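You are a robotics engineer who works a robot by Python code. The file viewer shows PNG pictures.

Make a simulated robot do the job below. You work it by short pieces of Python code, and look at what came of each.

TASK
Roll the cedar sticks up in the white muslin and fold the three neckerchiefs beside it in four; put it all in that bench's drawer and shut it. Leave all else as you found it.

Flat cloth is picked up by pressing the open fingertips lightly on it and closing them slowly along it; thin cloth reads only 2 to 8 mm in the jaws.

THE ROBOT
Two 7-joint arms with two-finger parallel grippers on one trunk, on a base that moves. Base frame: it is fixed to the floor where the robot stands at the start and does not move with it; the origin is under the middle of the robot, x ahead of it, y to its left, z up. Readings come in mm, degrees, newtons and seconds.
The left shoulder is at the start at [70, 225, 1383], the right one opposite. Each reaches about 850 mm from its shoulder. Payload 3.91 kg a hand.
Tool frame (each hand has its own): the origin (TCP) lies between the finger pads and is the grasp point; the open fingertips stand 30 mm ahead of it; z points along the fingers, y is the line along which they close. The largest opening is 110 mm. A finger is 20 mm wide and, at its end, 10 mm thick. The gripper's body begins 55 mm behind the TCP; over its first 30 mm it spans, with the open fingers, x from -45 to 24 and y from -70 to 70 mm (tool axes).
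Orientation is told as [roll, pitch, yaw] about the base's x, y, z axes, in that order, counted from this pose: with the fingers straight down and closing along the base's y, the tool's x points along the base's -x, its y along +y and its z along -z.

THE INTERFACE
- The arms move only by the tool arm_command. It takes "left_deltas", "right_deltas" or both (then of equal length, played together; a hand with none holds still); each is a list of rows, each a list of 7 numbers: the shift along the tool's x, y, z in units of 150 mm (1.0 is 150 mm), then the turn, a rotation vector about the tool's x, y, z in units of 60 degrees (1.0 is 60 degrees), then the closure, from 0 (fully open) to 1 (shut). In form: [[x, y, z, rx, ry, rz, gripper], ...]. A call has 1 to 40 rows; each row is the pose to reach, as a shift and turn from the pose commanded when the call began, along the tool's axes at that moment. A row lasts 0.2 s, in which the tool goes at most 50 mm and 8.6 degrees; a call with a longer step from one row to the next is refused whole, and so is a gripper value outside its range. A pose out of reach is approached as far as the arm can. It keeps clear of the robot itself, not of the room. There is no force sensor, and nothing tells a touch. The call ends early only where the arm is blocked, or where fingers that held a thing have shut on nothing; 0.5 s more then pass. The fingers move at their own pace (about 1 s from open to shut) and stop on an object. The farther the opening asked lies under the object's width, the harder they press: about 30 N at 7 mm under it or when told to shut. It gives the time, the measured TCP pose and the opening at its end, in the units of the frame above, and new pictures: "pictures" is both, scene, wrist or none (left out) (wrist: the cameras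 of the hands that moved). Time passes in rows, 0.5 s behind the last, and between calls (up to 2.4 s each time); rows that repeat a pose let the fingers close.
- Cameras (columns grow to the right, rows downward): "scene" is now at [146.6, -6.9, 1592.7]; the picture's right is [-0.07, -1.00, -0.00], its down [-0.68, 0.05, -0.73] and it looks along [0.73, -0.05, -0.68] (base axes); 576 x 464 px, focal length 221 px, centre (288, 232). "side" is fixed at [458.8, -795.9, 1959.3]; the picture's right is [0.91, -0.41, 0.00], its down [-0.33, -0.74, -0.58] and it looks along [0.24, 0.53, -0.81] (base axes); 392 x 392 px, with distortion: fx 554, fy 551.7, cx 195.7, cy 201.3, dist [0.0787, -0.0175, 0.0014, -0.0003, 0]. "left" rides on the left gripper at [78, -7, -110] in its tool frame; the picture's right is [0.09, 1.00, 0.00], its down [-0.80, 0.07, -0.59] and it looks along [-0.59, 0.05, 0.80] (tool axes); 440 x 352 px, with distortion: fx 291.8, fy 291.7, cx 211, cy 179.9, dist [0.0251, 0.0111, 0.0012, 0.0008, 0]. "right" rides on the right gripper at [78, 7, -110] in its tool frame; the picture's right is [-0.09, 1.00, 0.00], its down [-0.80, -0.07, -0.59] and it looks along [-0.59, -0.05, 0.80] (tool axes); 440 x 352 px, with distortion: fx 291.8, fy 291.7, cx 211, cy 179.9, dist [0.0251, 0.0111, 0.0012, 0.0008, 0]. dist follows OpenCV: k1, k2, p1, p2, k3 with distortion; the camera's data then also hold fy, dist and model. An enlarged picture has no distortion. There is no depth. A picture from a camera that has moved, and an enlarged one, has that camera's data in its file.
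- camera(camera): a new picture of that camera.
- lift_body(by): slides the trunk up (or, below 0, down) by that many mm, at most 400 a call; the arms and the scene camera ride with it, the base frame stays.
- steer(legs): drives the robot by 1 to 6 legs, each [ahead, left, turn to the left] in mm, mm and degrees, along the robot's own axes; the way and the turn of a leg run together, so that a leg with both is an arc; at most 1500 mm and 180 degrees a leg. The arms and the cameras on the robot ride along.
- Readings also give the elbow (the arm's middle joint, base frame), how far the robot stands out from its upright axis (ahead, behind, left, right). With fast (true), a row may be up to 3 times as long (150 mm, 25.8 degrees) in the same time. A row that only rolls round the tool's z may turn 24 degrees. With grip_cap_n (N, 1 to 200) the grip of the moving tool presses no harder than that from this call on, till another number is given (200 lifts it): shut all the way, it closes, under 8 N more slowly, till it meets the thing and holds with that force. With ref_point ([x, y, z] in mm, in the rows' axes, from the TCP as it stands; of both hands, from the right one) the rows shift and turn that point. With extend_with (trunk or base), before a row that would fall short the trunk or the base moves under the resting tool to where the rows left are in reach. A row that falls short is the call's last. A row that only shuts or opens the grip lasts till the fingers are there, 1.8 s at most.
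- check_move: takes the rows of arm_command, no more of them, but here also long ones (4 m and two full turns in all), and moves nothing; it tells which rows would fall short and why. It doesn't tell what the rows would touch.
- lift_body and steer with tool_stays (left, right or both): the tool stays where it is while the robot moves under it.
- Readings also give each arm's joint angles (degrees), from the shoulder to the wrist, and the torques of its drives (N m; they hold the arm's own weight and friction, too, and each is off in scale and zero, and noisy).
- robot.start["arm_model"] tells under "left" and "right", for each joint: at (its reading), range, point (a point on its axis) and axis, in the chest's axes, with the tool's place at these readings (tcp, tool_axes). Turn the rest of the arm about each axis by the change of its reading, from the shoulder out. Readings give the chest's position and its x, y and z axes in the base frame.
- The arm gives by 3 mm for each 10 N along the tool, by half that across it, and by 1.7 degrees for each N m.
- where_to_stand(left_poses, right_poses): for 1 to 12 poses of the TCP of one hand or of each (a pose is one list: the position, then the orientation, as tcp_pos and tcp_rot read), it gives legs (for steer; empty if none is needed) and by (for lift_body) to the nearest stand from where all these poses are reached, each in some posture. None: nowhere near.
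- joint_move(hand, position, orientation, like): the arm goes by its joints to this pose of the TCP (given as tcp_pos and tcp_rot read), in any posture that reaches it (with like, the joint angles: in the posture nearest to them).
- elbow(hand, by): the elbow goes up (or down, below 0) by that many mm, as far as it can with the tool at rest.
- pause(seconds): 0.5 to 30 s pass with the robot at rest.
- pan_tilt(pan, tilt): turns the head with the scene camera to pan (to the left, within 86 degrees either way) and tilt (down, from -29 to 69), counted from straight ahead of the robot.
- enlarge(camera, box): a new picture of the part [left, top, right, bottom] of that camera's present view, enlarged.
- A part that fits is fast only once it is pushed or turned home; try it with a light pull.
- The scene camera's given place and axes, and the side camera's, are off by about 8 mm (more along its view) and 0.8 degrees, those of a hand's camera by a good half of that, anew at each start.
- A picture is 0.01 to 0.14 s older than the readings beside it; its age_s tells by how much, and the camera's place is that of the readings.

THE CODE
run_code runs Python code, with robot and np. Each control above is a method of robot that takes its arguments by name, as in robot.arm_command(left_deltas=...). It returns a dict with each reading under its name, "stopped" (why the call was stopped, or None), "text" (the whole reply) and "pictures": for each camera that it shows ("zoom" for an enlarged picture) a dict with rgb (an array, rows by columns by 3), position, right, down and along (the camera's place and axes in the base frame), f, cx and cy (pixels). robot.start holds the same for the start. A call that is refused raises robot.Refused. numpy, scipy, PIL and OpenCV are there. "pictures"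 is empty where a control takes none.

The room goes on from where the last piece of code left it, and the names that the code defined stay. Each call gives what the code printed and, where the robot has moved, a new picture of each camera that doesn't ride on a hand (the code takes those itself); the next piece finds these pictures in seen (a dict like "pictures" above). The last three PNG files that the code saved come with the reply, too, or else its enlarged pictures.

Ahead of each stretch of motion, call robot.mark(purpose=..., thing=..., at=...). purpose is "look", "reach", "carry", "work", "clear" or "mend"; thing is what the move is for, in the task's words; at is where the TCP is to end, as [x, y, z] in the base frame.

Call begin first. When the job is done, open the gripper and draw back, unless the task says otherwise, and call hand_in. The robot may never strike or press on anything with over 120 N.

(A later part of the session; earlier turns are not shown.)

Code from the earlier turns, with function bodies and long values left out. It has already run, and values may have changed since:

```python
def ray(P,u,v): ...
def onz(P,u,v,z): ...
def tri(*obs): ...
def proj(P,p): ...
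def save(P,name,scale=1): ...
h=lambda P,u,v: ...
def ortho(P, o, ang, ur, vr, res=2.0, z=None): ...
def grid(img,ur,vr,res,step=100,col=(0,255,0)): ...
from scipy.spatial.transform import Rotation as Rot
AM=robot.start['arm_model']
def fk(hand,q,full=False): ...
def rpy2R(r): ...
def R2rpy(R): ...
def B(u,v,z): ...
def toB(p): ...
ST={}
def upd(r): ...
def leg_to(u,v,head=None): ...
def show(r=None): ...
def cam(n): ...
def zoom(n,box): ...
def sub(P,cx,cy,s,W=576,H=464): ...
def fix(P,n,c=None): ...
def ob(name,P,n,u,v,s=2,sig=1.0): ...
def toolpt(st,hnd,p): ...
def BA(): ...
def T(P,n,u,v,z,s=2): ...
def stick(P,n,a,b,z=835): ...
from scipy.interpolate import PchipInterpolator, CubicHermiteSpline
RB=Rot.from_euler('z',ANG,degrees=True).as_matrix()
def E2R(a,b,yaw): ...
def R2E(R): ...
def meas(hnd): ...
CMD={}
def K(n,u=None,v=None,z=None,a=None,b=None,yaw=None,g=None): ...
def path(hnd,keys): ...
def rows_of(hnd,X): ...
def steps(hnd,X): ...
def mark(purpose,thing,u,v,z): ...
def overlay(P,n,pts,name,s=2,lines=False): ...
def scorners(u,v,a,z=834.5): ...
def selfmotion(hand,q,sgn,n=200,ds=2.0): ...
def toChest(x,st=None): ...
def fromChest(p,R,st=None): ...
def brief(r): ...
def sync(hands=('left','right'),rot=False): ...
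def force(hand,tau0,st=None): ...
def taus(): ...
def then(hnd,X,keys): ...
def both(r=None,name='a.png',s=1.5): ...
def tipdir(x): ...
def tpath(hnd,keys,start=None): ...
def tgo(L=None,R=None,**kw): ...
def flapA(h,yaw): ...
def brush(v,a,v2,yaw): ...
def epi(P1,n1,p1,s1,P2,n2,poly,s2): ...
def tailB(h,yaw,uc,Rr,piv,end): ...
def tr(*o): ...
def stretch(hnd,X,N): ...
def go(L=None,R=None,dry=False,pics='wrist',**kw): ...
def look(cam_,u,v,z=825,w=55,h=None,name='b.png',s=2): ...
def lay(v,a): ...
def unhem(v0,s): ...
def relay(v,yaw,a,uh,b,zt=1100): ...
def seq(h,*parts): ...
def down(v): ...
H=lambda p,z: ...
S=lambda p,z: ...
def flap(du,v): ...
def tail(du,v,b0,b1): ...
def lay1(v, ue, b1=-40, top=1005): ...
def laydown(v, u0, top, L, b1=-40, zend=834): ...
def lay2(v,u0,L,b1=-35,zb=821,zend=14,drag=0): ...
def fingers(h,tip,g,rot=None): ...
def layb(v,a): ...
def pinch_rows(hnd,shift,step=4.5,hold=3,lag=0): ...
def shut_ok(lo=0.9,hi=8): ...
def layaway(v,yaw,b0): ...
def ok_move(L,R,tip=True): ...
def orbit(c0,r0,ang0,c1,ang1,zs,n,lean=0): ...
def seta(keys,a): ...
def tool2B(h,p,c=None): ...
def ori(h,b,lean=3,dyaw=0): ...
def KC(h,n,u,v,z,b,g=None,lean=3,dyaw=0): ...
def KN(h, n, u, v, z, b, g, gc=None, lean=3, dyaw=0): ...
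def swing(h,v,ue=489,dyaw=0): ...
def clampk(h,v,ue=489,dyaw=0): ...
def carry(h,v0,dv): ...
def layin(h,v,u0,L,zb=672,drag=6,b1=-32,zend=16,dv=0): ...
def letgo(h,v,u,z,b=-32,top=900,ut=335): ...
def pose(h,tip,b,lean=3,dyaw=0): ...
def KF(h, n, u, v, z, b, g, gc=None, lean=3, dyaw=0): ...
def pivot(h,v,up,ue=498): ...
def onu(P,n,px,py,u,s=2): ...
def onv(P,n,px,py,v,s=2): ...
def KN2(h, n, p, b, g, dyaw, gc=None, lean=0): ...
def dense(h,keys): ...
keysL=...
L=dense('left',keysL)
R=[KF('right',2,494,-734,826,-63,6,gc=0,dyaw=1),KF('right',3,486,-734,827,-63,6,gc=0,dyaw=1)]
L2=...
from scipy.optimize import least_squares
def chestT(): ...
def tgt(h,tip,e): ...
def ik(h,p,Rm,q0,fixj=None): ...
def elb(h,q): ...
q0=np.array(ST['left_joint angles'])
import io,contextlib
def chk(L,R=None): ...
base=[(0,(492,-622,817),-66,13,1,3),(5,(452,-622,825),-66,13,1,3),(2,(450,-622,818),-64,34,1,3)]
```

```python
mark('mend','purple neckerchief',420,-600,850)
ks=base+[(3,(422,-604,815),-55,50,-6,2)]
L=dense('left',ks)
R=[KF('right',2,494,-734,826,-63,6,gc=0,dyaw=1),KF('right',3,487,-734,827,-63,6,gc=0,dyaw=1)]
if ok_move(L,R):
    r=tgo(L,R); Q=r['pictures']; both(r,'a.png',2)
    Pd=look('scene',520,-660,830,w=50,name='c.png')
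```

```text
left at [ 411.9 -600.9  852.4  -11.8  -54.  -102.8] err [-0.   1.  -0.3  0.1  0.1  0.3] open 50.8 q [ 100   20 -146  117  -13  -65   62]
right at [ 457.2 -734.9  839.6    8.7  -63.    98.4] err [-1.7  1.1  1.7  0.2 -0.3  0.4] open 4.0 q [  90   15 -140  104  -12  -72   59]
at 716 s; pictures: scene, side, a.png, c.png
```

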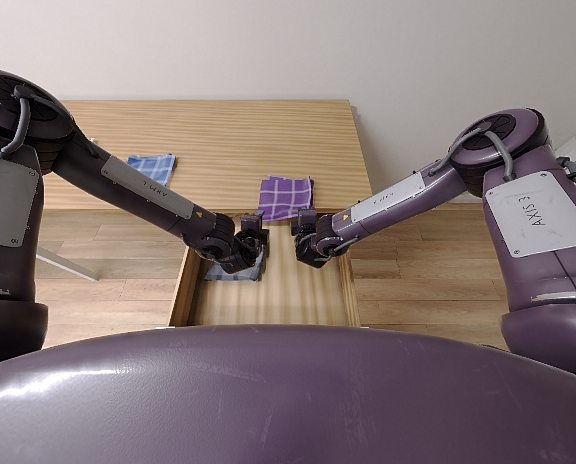

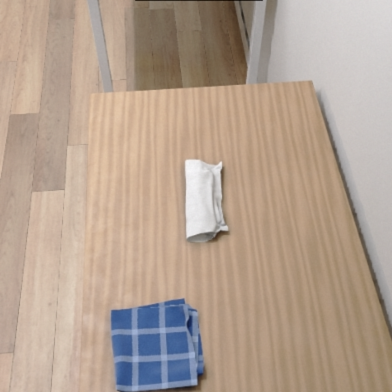

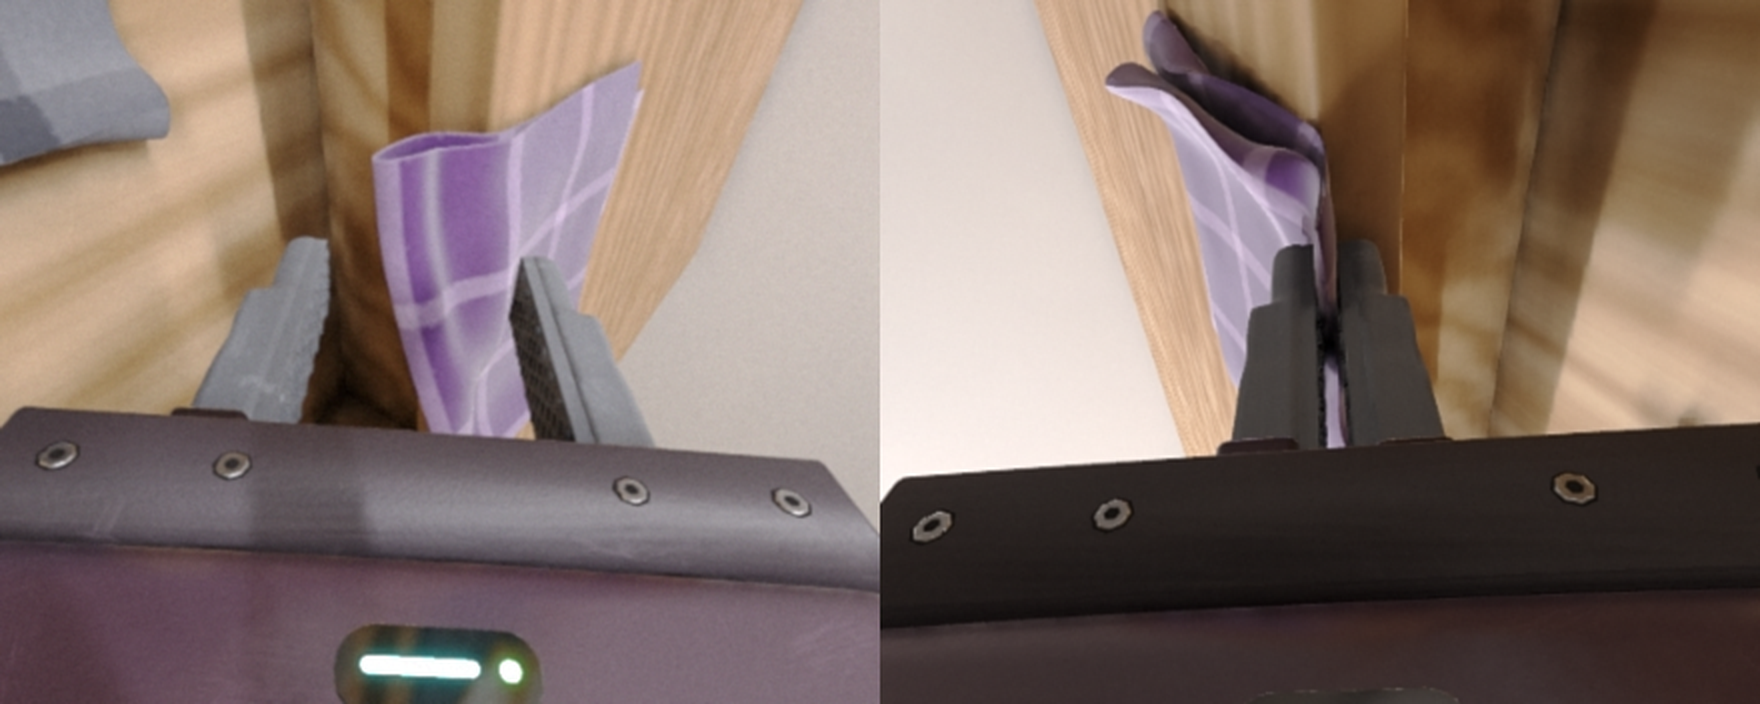

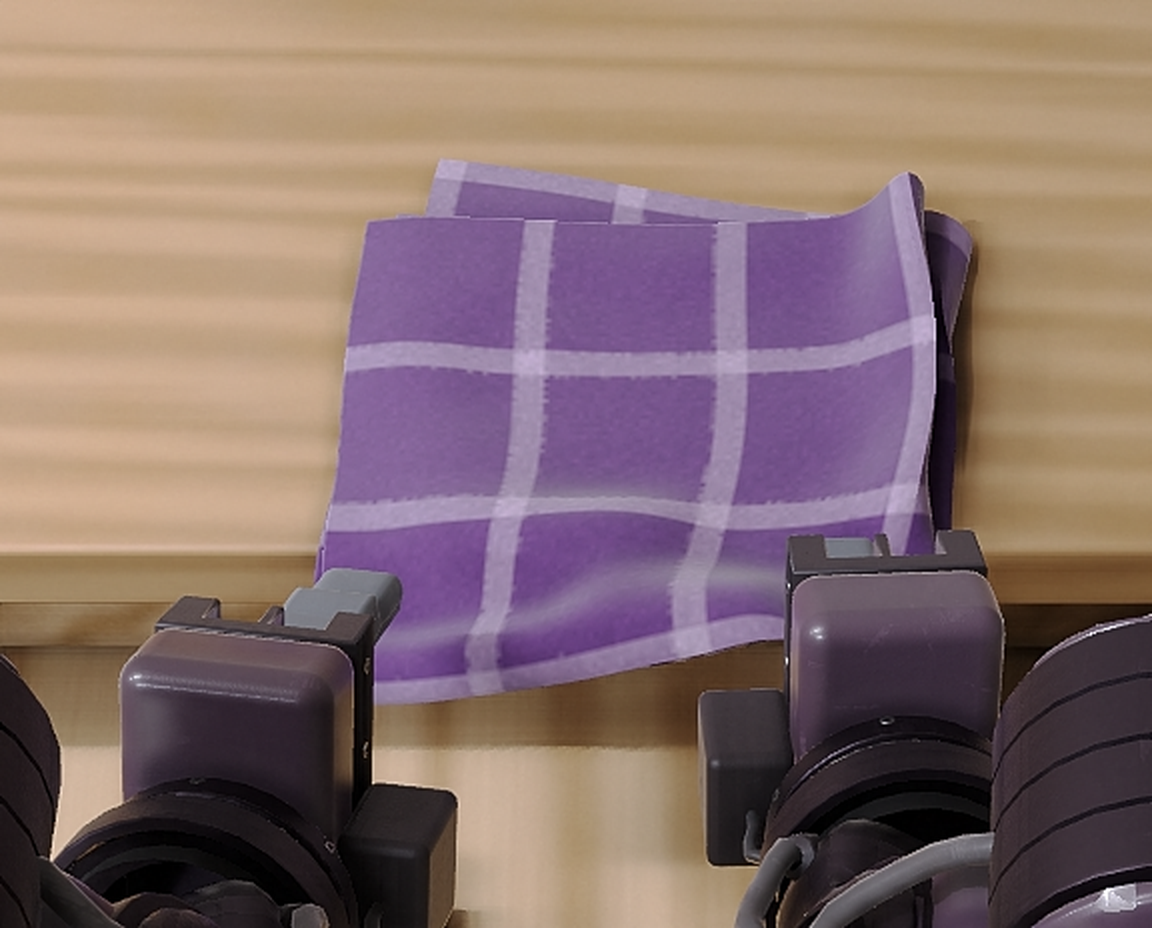

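```python
print(tr((Q['left'],'left',400,322,2),(Pd,'scene',486,695,2)))
print(tr((Q['left'],'left',515,143,2),(Pd,'scene',328,520,2)))
for p in [(373,158),(420,134),(480,135)]: print(p,onv(Q['left'],'left',*p,-584))
ks=[(0,(422,-604,815),-55,50,-6,2),(7,(440,-540,790),-55,76,-62,0),(4,(468,-560,773),-60,84,-75,0)]
L=dense('left',ks)
# clearance of the finger tips and rail corners along the way
for x in tpath('left',L):
    Rm=E2R(*x[3:6]); t=x[:3]+30*Rm[:,2]
    rail=np.array([x[:3]+Rm@np.array([a,b,-55]) for a in(-24,24) for b in(-70,70)])
    camc=x[:3]+Rm@np.array([86,-7,-121])
    print(np.round(t-Rm[:,1]*x[6]/2),np.round(t+Rm[:,1]*x[6]/2),'rail low',np.round(rail[rail[:,2].argsort()[:2]]).tolist(),'cam',np.round(camc))
print(chk(L))
```

```text
(array([ 446.8, -634.2,  820.6]), array([0., 0.]))
(array([ 499. , -587.9,  829.2]), array([1.7, 1.7]))
(373, 158) [ 452.  -584.   806.8]
(420, 134) [ 474.3 -584.   807.4]
(480, 135) [ 485.5 -584.   822.2]
[ 423. -600.  814.] [ 452. -605.  856.] rail low [[333.0, -560.0, 826.0], [325.0, -607.0, 827.0]] cam [ 327. -494.  914.]
[ 424. -591.  812.] [ 454. -599.  856.] rail low [[341.0, -541.0, 825.0], [327.0, -587.0, 826.0]] cam [ 341. -475.  913.]
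[ 426. -579.  808.] [ 457. -593.  856.] rail low [[353.0, -517.0, 823.0], [332.0, -560.0, 824.0]] cam [ 364. -452.  912.]
[ 429. -565.  804.] [ 459. -586.  856.] rail low [[369.0, -492.0, 821.0], [341.0, -530.0, 821.0]] cam [ 392. -430.  910.]
[ 432. -553.  799.] [ 459. -581.  855.] rail low [[388.0, -471.0, 818.0], [353.0, -503.0, 818.0]] cam [ 421. -415.  907.]
[ 436. -544.  794.] [ 460. -578.  854.] rail low [[406.0, -457.0, 815.0], [366.0, -484.0, 815.0]] cam [ 447. -407.  905.]
[ 440. -540.  790.] [ 460. -578.  852.] rail low [[420.0, -451.0, 813.0], [378.0, -474.0, 813.0]] cam [ 466. -406.  902.]
[ 447. -543.  785.] [ 464. -584.  850.] rail low [[390.0, -472.0, 808.0], [434.0, -453.0, 808.0]] cam [ 483. -411.  897.]
[ 456. -550.  780.] [ 470. -591.  848.] rail low [[404.0, -475.0, 800.0], [450.0, -460.0, 800.0]] cam [ 501. -418.  889.]
[ 464. -557.  775.] [ 476. -598.  846.] rail low [[417.0, -479.0, 794.0], [463.0, -466.0, 794.0]] cam [ 516. -425.  882.]
[ 468. -560.  773.] [ 479. -601.  846.] rail low [[422.0, -482.0, 791.0], [469.0, -469.0, 791.0]] cam [ 522. -428.  879.]
OK
at 716 s; pictures: scene, side
```

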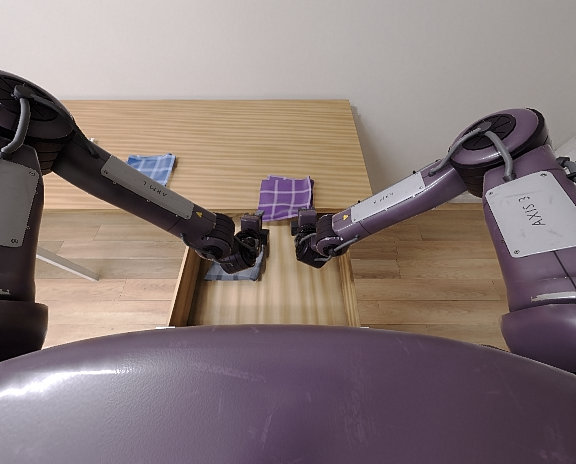

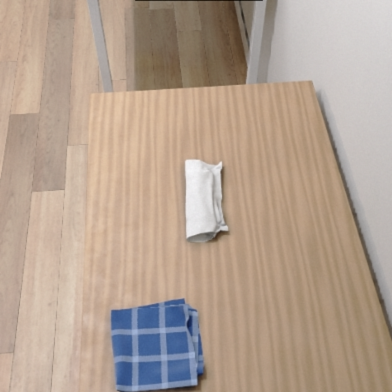

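```python
mark('reach','purple neckerchief',480,-615,826)
ks=[(0,(422,-604,815),-55,50,-6,2),(7,(440,-545,790),-55,76,-62,0),(3,(466,-566,776),-60,82,-75,0),(4,(481,-622,775),-60,82,-75,0)]
L=dense('left',ks)
if ok_move(L,None):
    r=tgo(L,None); save(r['pictures']['left'],'a.png',2)
    Pd=look('scene',500,-640,830,w=50,name='c.png')
```

```text
stretched to 18
left at [ 479.4 -615.1  825.2  -59.1  -13.3 -172. ] err [-0.1  1.6 -0.3  0.1 -0.4  0.3] open 81.8 q [  76   41 -120   81    4   26  -23]
at 720 s; pictures: scene, side, a.png, c.png
```

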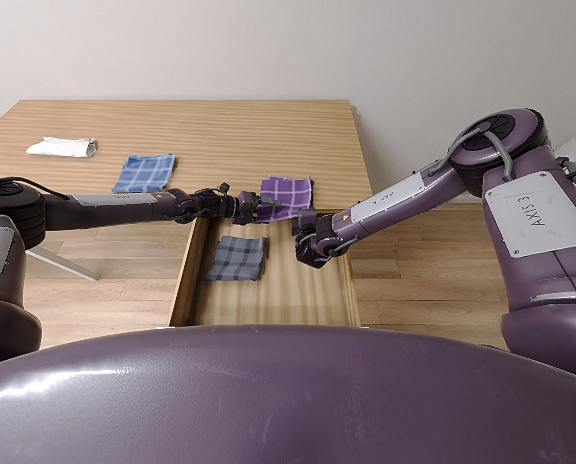

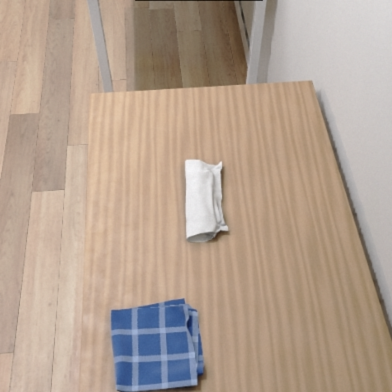

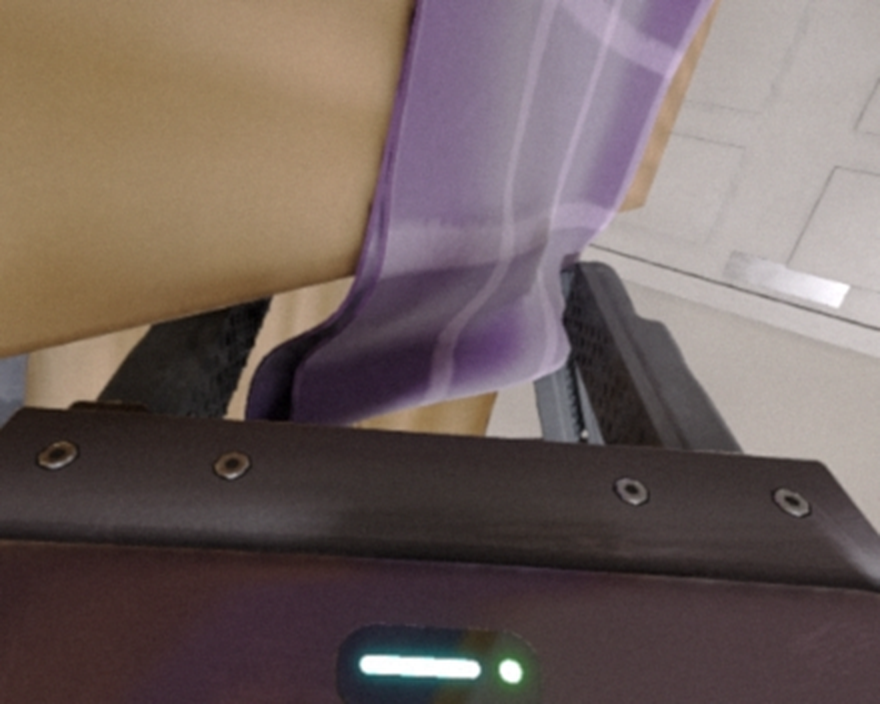

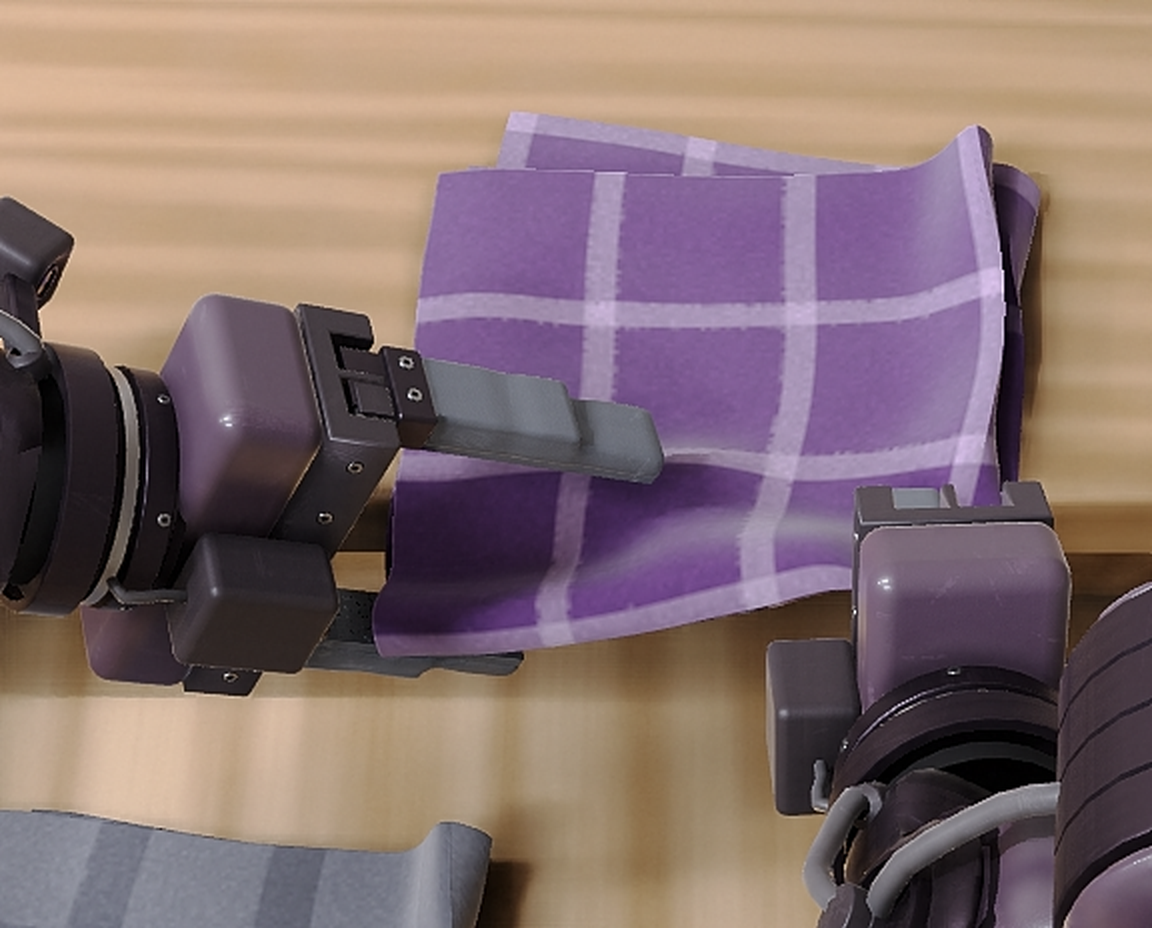

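```python
mark('work','purple neckerchief',474,-600,836)
ks=[(0,(481,-622,775),-60,82,-75,0),(4,(481,-623,803),-61,50,-75,0),(4,(480,-624,818),-62,14,-75,0)]
L=dense('left',ks)+[KN2('left',3,(480,-624,820),-62,5,-75,gc=0)]
L[-1][1][3:6]=L[-2][1][3:6]; L[-1]=(1,L[-1][1]); L+= [(2,L[-1][1])]
if ok_move(L,None):
    r=tgo(L,None); shut_ok(1.5,9); save(cam('left'),'a.png',2)
    Pd=look('scene',500,-640,830,w=50,name='c.png')
```

```text
left at [ 474.4 -599.4  839.   -61.7  -13.3 -173. ] err [ 1.   0.1  2.7 -0.5 -0.1 -0.2] open 4.3 q [  76   45 -120   83    5   28  -24]
jaws [4.3, 4.0]
at 723 s; pictures: scene, side, a.png, c.png
```

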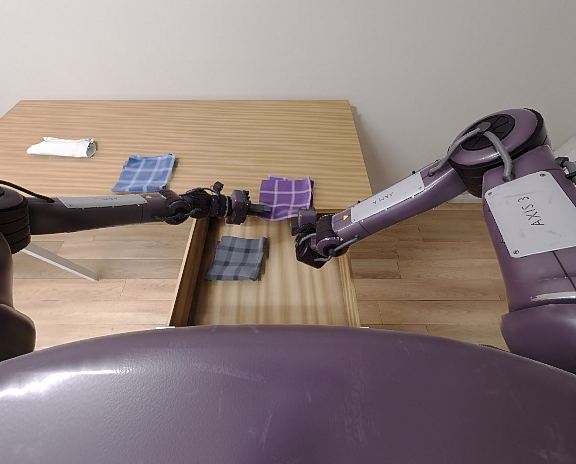

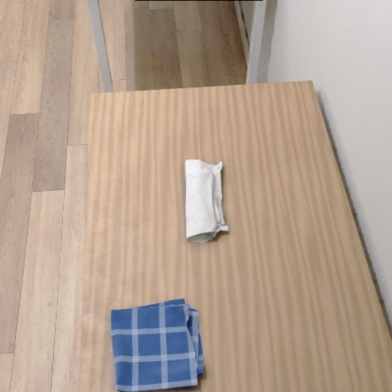

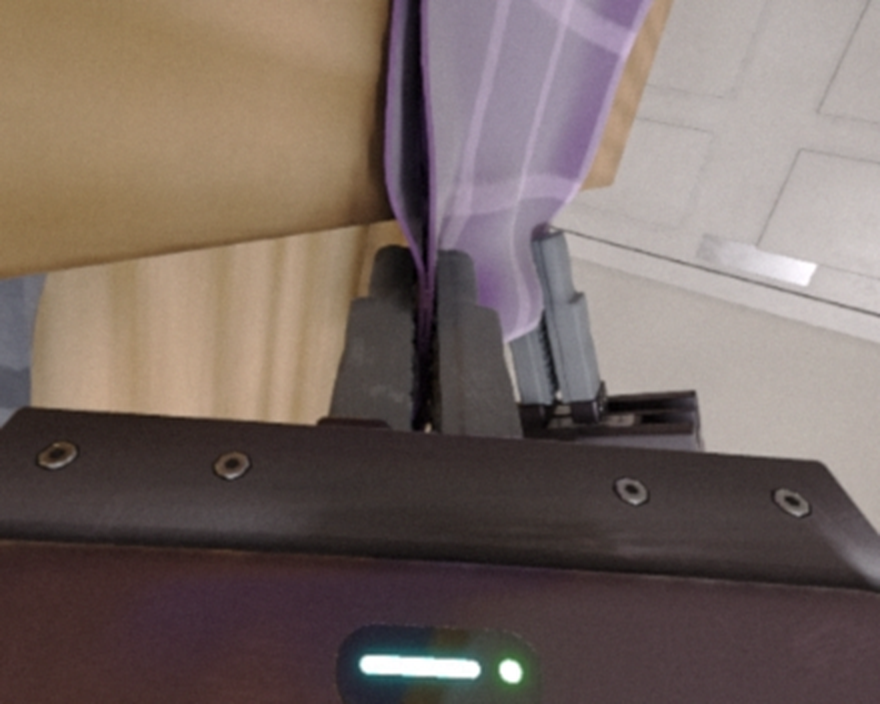

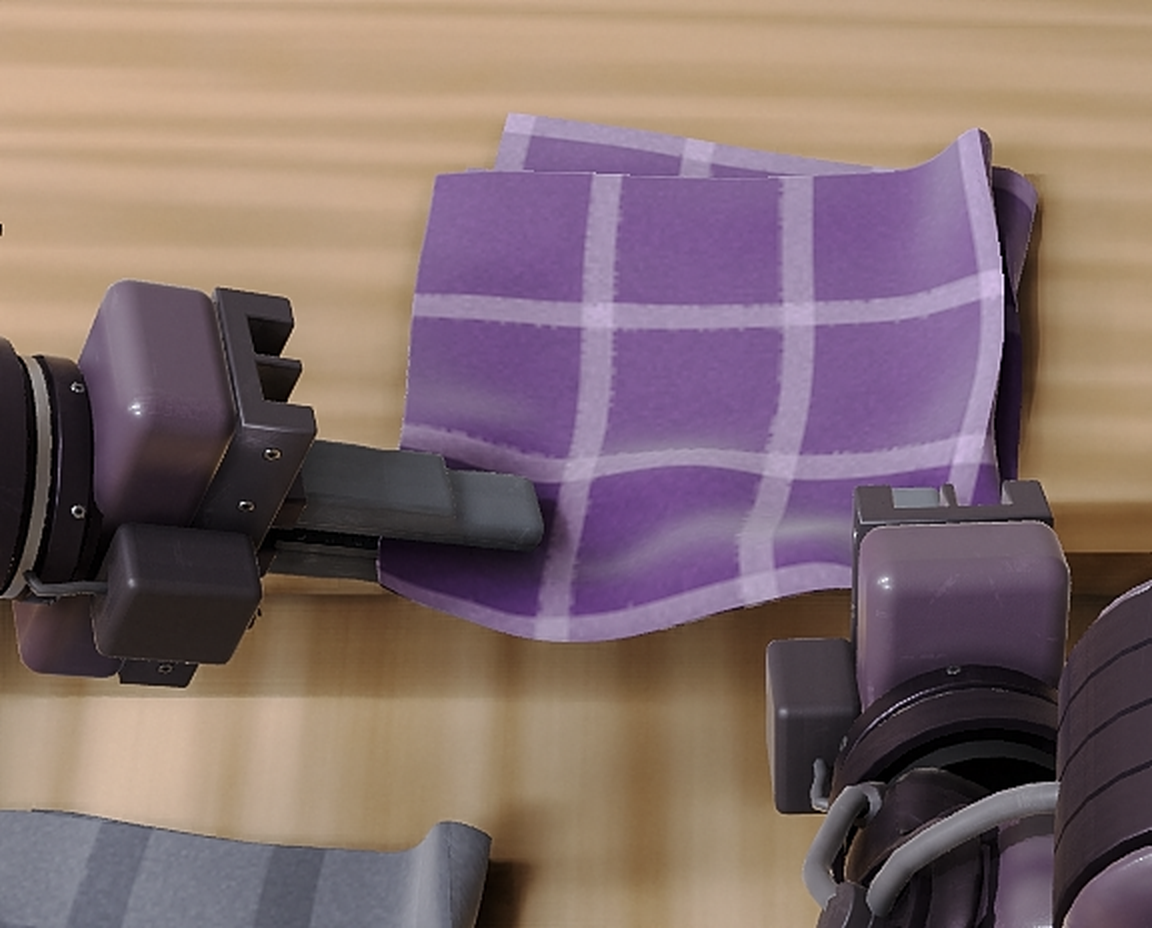

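```python
def tipof(h): 
    c=CMD[h]; return c[:3]+30*E2R(*c[3:6])[:,2]
print(tipof('left'),tipof('right'))
tl=tipof('left'); trr=tipof('right')
def both_dense(keys,dvl=0):
    # keys: (n,u,dv,z,bl,yl,br)
    L=dense('left',[(0,tuple(tipof('left')),SL[0],0,SL[1],0)]+[(k[0],(k[1]+DU,VL+k[2],k[3]),k[4],0,k[5],0) for k in keys])
    R=dense('right',[(0,tuple(tipof('right')),SR,0,1,3)]+[(k[0],(k[1],VR+k[2],k[3]),k[6],0,1,3) for k in keys])
    return L,R
SL=(-62,-75); SR=-63; VL=tl[1]; VR=trr[1]; DU=-2
keys=[(5,490,0,895,-55,-73,-46),(4,482,-8,965,-47,-70,-32),(4,462,-42,945,-43,-68,-26),(6,469,-55,845,-41,-68,-25)]
L,R=both_dense(keys)
mark('carry','purple neckerchief',458,-730,870)
if ok_move(L,R):
    r=tgo(L,R); shut_ok(1.5,12); Q=r['pictures']; both(r,'a.png',2)
    Pd=look('scene',450,-720,750,w=70,name='c.png')
```

```text
[ 480.3 -625.1  822.2] [ 485.6 -734.   824.3]
left at [ 459.8 -661.6  867.3  -39.1  -14.3 -163.1] err [ 0.2  0.3 -0.3 -0.2 -0.1 -0. ] open 4.0 q [  92   36 -123   97  -17    4   -8]
right at [ 454.9 -789.7  872.1    3.9  -25.    92.9] err [-1.5  1.1 -0.1  0.1 -0.1  0.4] open 3.6 q [  87   36 -106  103  -58  -28   61]
jaws [4.0, 3.6]
at 728 s; pictures: scene, side, a.png, c.png
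```

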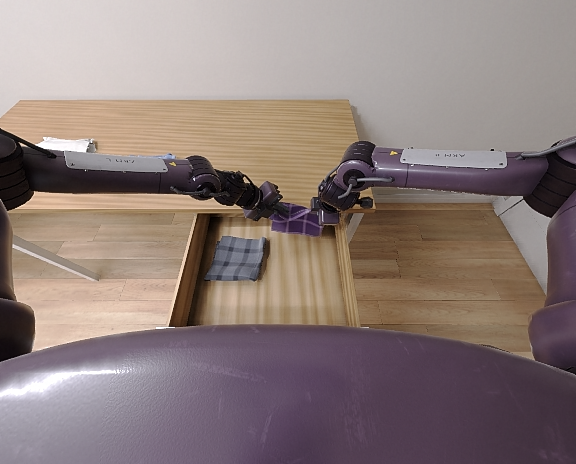

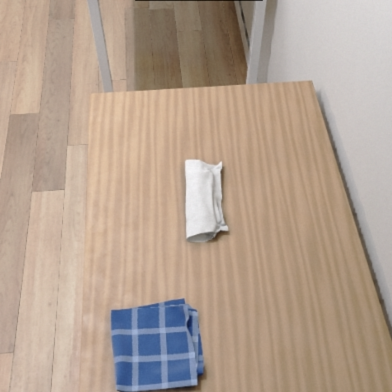

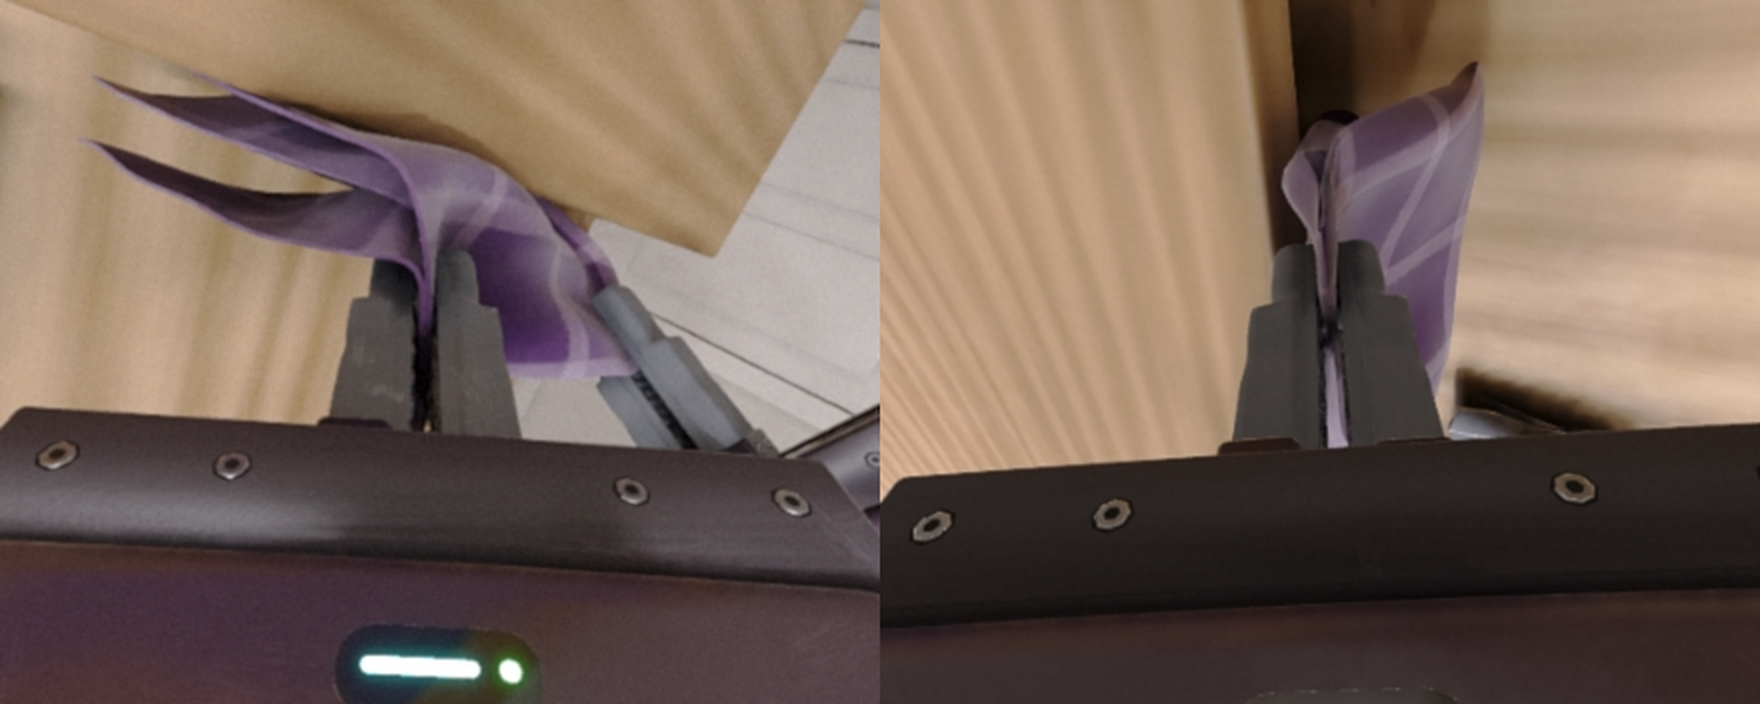

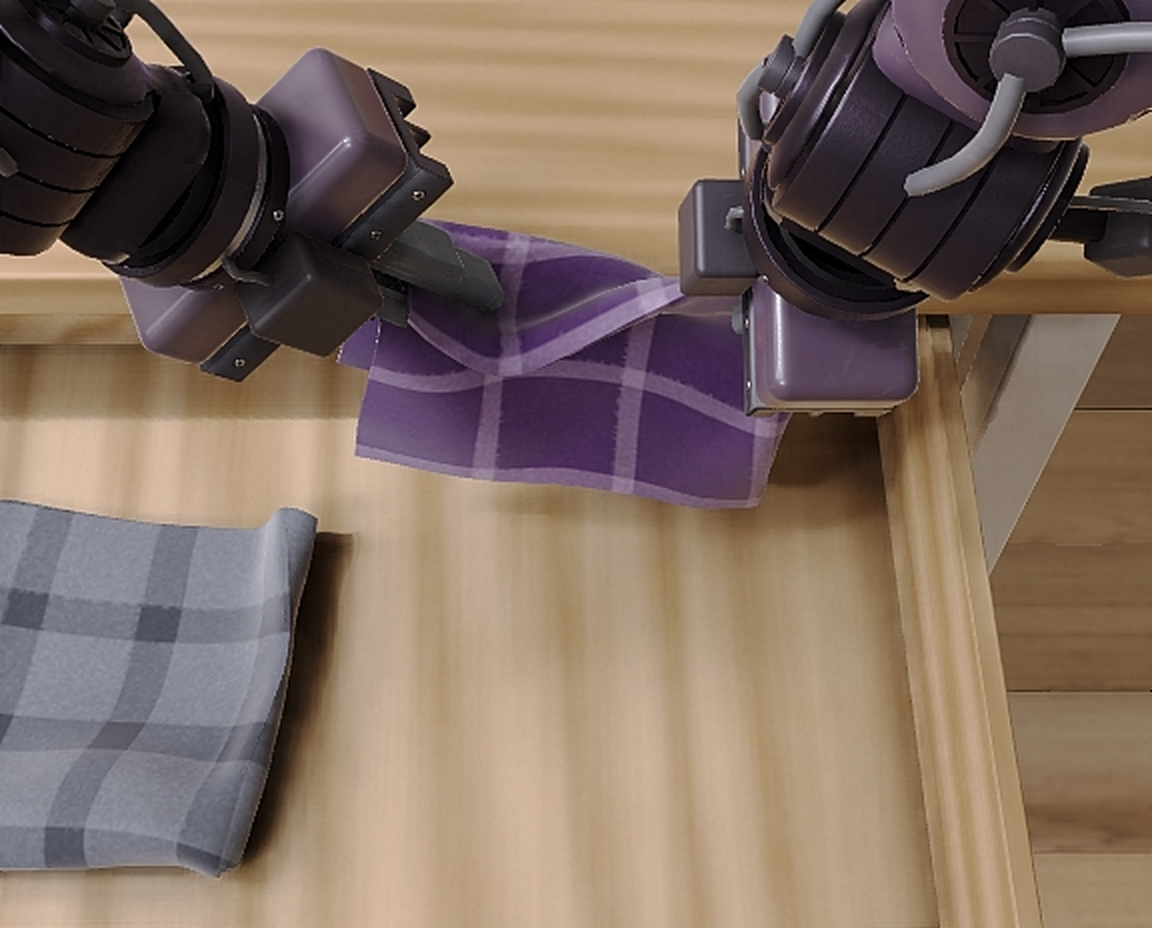

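```python
print(tr((Q['left'],'left',82,141,2),(Pd,'scene',357,456,2)))
print(tr((Q['left'],'left',94,77,2),(Pd,'scene',357,456,2)))
print(tr((Q['right'],'right',1478-880,62,2),(Pd,'scene',757,506,2)))
print(tr((Q['left'],'left',190,75,2),(Pd,'scene',337,362,2)))
print(tr((Q['left'],'left',94,77,2),(Pd,'scene',337,362,2)))
```

```text
(array([ 461.2, -627. ,  741.3]), array([1.7, 1.7]))
(array([ 475.9, -629.1,  722.6]), array([6.7, 6.7]))
(array([ 464.2, -803.4,  696.3]), array([1., 1.]))
(array([ 487.5, -626.4,  785.3]), array([10.3, 10.3]))
(array([ 484.9, -617.7,  776.6]), array([0.5, 0.5]))
at 728 s; pictures: none, as the robot has not moved
```

```python
tl=tipof('left'); trr=tipof('right'); print(tl,trr)
vl=tl[1]-16; vr=trr[1]-14
kl=[(0,tuple(tl),-41,0,-68,0),(3,(463,vl+6,806),-42,0,-68,0),(3,(438,vl,786),-42,0,-68,0),(2,(396,vl,756),-41,0,-68,0),(2,(359,vl,722),-39,0,-68,0),(3,(312,vl,691),-37,0,-68,0)]
kr=[(0,tuple(trr),-25,0,1,3),(3,(468,vr+5,822),-25,0,1,3),(3,(441,vr,806),-25,0,1,3),(2,(399,vr,768),-26,0,1,3),(2,(362,vr,725),-26,0,1,3),(3,(317,vr,689),-27,0,1,3)]
L=dense('left',kl); R=dense('right',kr)
def clear(h,X):
    for x in X:
        Rm=E2R(*x[3:6])
        rail=np.array([x[:3]+Rm@np.array([a,b,-55]) for a in(-24,24) for b in(-70,70)])
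        s=-7 if h=='left' else 7
        cm=np.array([x[:3]+Rm@np.array([a,s+b,c]) for a,c in((88,-104),(69,-118),(103,-124)) for b in(-13,13)])
        print(h,'tip',np.round(x[:3]+30*Rm[:,2]),'rail low',np.round(rail[rail[:,2].argmin()]),'rail far',np.round(rail[rail[:,0].argmax()]),'cam low',np.round(cm[cm[:,2].argmin()]))
clear('left',tpath('left',L)[2::3]);clear('left',tpath('left',L)[-1:]); clear('right',tpath('right',R)[-1:])
mark('carry','purple neckerchief',305,-745,715)
if ok_move(L,R):
    r=tgo(L,R); shut_ok(1.5,12); Q=r['pictures']; both(r,'a.png',2)
    Pd=look('scene',380,-720,700,w=70,name='c.png')
```

```text
[ 467.  -680.1  845. ] [ 469. -789.  845.]
left tip [ 463. -690.  806.] rail low [ 444. -580.  822.] rail far [ 483. -677.  916.] cam low [ 505. -560.  892.]
left tip [ 438. -696.  786.] rail low [ 419. -586.  802.] rail far [ 458. -683.  896.] cam low [ 480. -566.  872.]
left tip [ 377. -696.  738.] rail low [ 359. -587.  758.] rail far [ 399. -686.  848.] cam low [ 420. -569.  828.]
left tip [ 320. -696.  696.] rail low [ 258. -606.  721.] rail far [ 344. -691.  806.] cam low [ 366. -573.  791.]
left tip [ 312. -696.  691.] rail low [ 250. -606.  717.] rail far [ 336. -692.  801.] cam low [ 357. -574.  786.]
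right tip [ 317. -803.  689.] rail low [ 217. -833.  732.] rail far [ 342. -831.  795.] cam low [ 242. -899.  795.]
left at [ 305.5 -679.2  714.3  -35.   -13.2 -161.8] err [ 0.3  0.2 -0.7 -0.1 -0.1  0.3] open 4.0 q [  66   34 -125  100   -6  -18  -22]
right at [ 303.6 -803.2  715.9    4.2  -26.6   93. ] err [0.2 1.6 0.2 0.3 0.3 0.4] open 3.6 q [  69   38 -126  110  -23  -52   48]
jaws [4.0, 3.6]
at 732 s; pictures: scene, side, a.png, c.png
```

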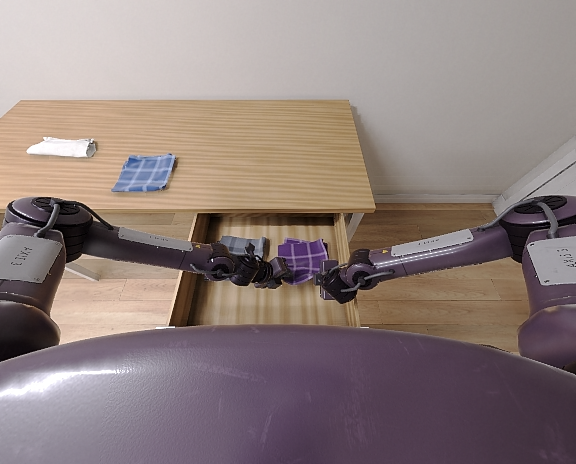

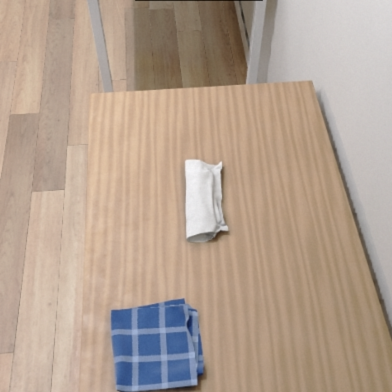

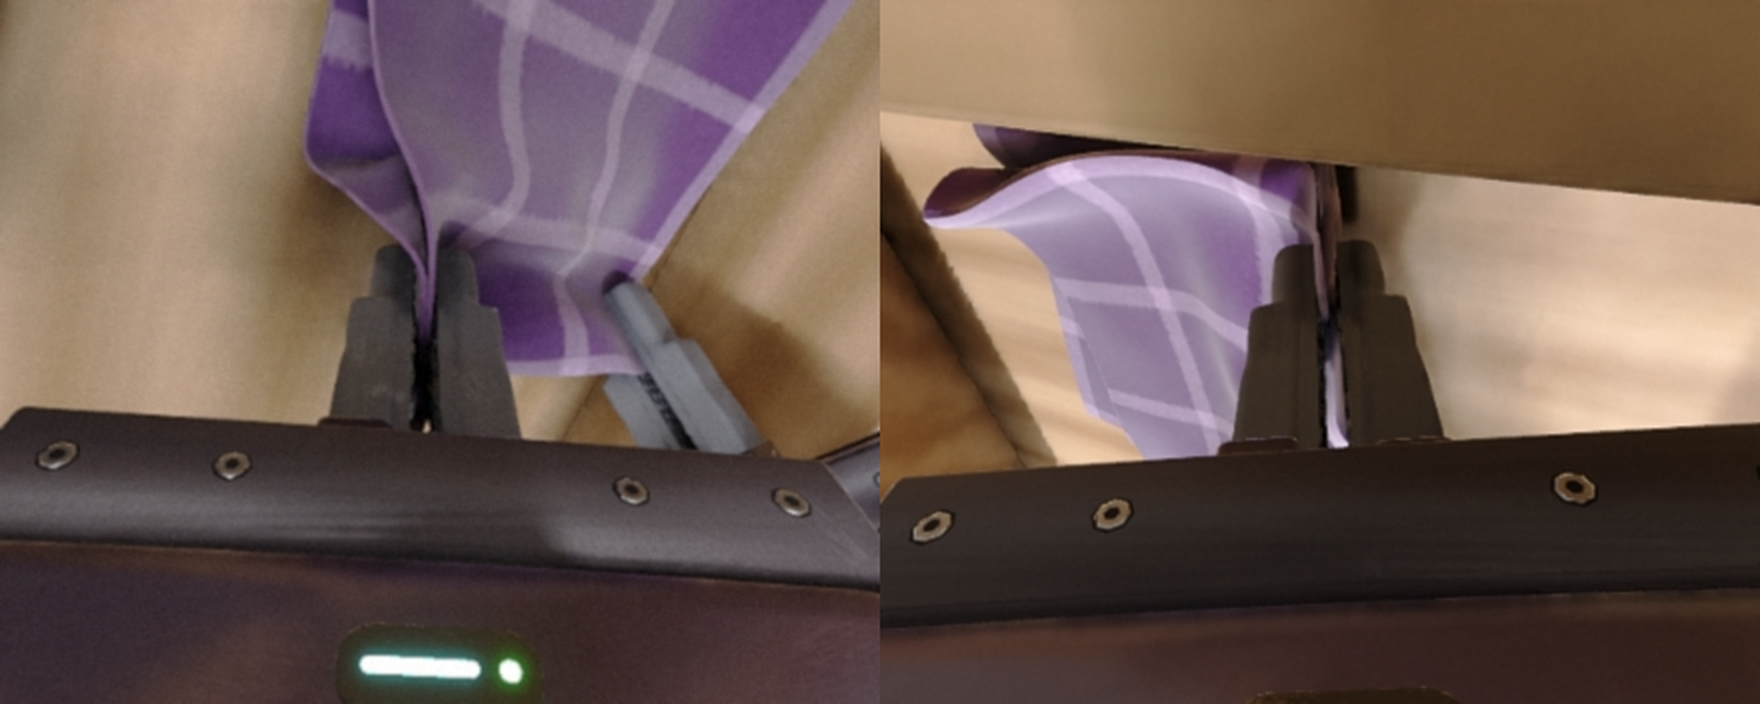

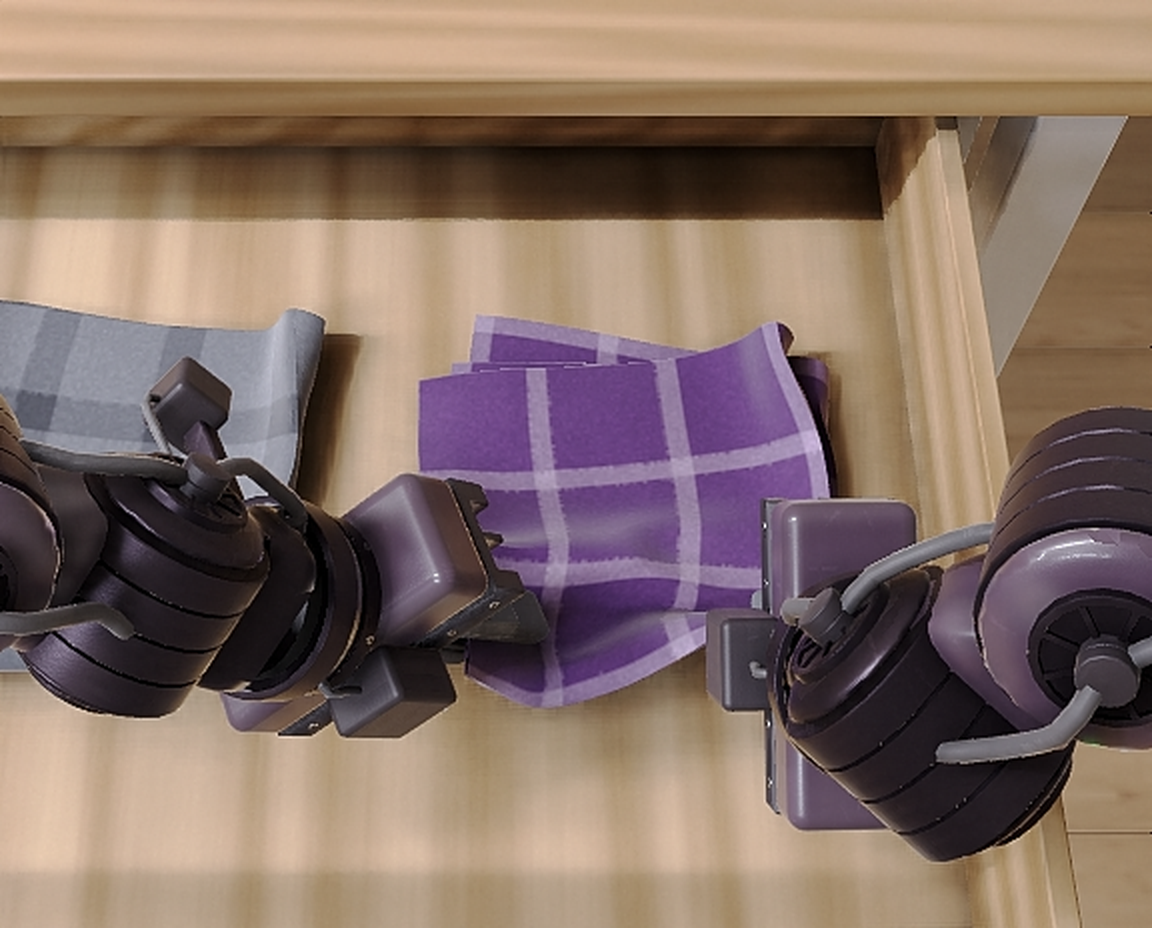

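```python
mark('clear','purple neckerchief',335,-730,930)
kl=[(0,(312,-696,691),-37,0,-68,0),(3,(306,-681,688),-37,30,-68,0),(3,(294,-648,704),-37,36,-68,0),(3,(298,-648,790),-30,46,-50,1),(6,(310,-662,900),-10,62,0,3)]
kr=[(0,(317,-803,689),-27,0,1,3),(3,(301,-803,687),-27,30,1,3),(3,(274,-803,704),-27,36,1,3),(3,(278,-800,790),-20,46,1,3),(6,(310,-790,900),-10,62,0,3)]
L=dense('left',kl); R=dense('right',kr)
clear('left',tpath('left',L)[1:8:2]); clear('right',tpath('right',R)[1:8:2])
if ok_move(L,R):
    r=tgo(L,R); Q=r['pictures']; both(r,'a.png',2)
    Pd=look('scene',380,-720,700,w=70,name='c.png')
```

```text
left tip [ 312. -696.  695.] rail low [ 249. -605.  721.] rail far [ 336. -691.  805.] cam low [ 357. -573.  790.]
left tip [ 307. -681.  700.] rail low [ 244. -591.  726.] rail far [ 331. -677.  810.] cam low [ 352. -559.  795.]
left tip [ 299. -661.  715.] rail low [ 237. -571.  741.] rail far [ 323. -657.  825.] cam low [ 345. -539.  810.]
left tip [ 306. -663.  771.] rail low [ 271. -561.  804.] rail far [ 334. -660.  880.] cam low [ 334. -540.  872.]
right tip [ 317. -803.  692.] rail low [ 218. -833.  735.] rail far [ 342. -831.  799.] cam low [ 243. -899.  798.]
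right tip [ 305. -803.  697.] rail low [ 206. -833.  739.] rail far [ 330. -831.  803.] cam low [ 231. -899.  803.]
right tip [ 290. -803.  712.] rail low [ 190. -833.  755.] rail far [ 315. -831.  818.] cam low [ 215. -899.  818.]
right tip [ 296. -801.  768.] rail low [ 199. -831.  818.] rail far [ 329. -829.  872.] cam low [ 229. -897.  879.]
stretched to 22
left at [ 334.9 -659.9  934.    -3.    -9.9  -90.5] err [-0.5  0.6 -0.9  0.1  0.1  0. ] open 62.0 q [ 100   21 -106  115  -72   -6   92]
right at [ 335.5 -791.   935.     3.1   -9.8   90.8] err [0.2 0.6 0.1 0.1 0.2 0.3] open 60.4 q [ 103   37 -109  123  -71   -7   84]
at 737 s; pictures: scene, side, a.png, c.png
```

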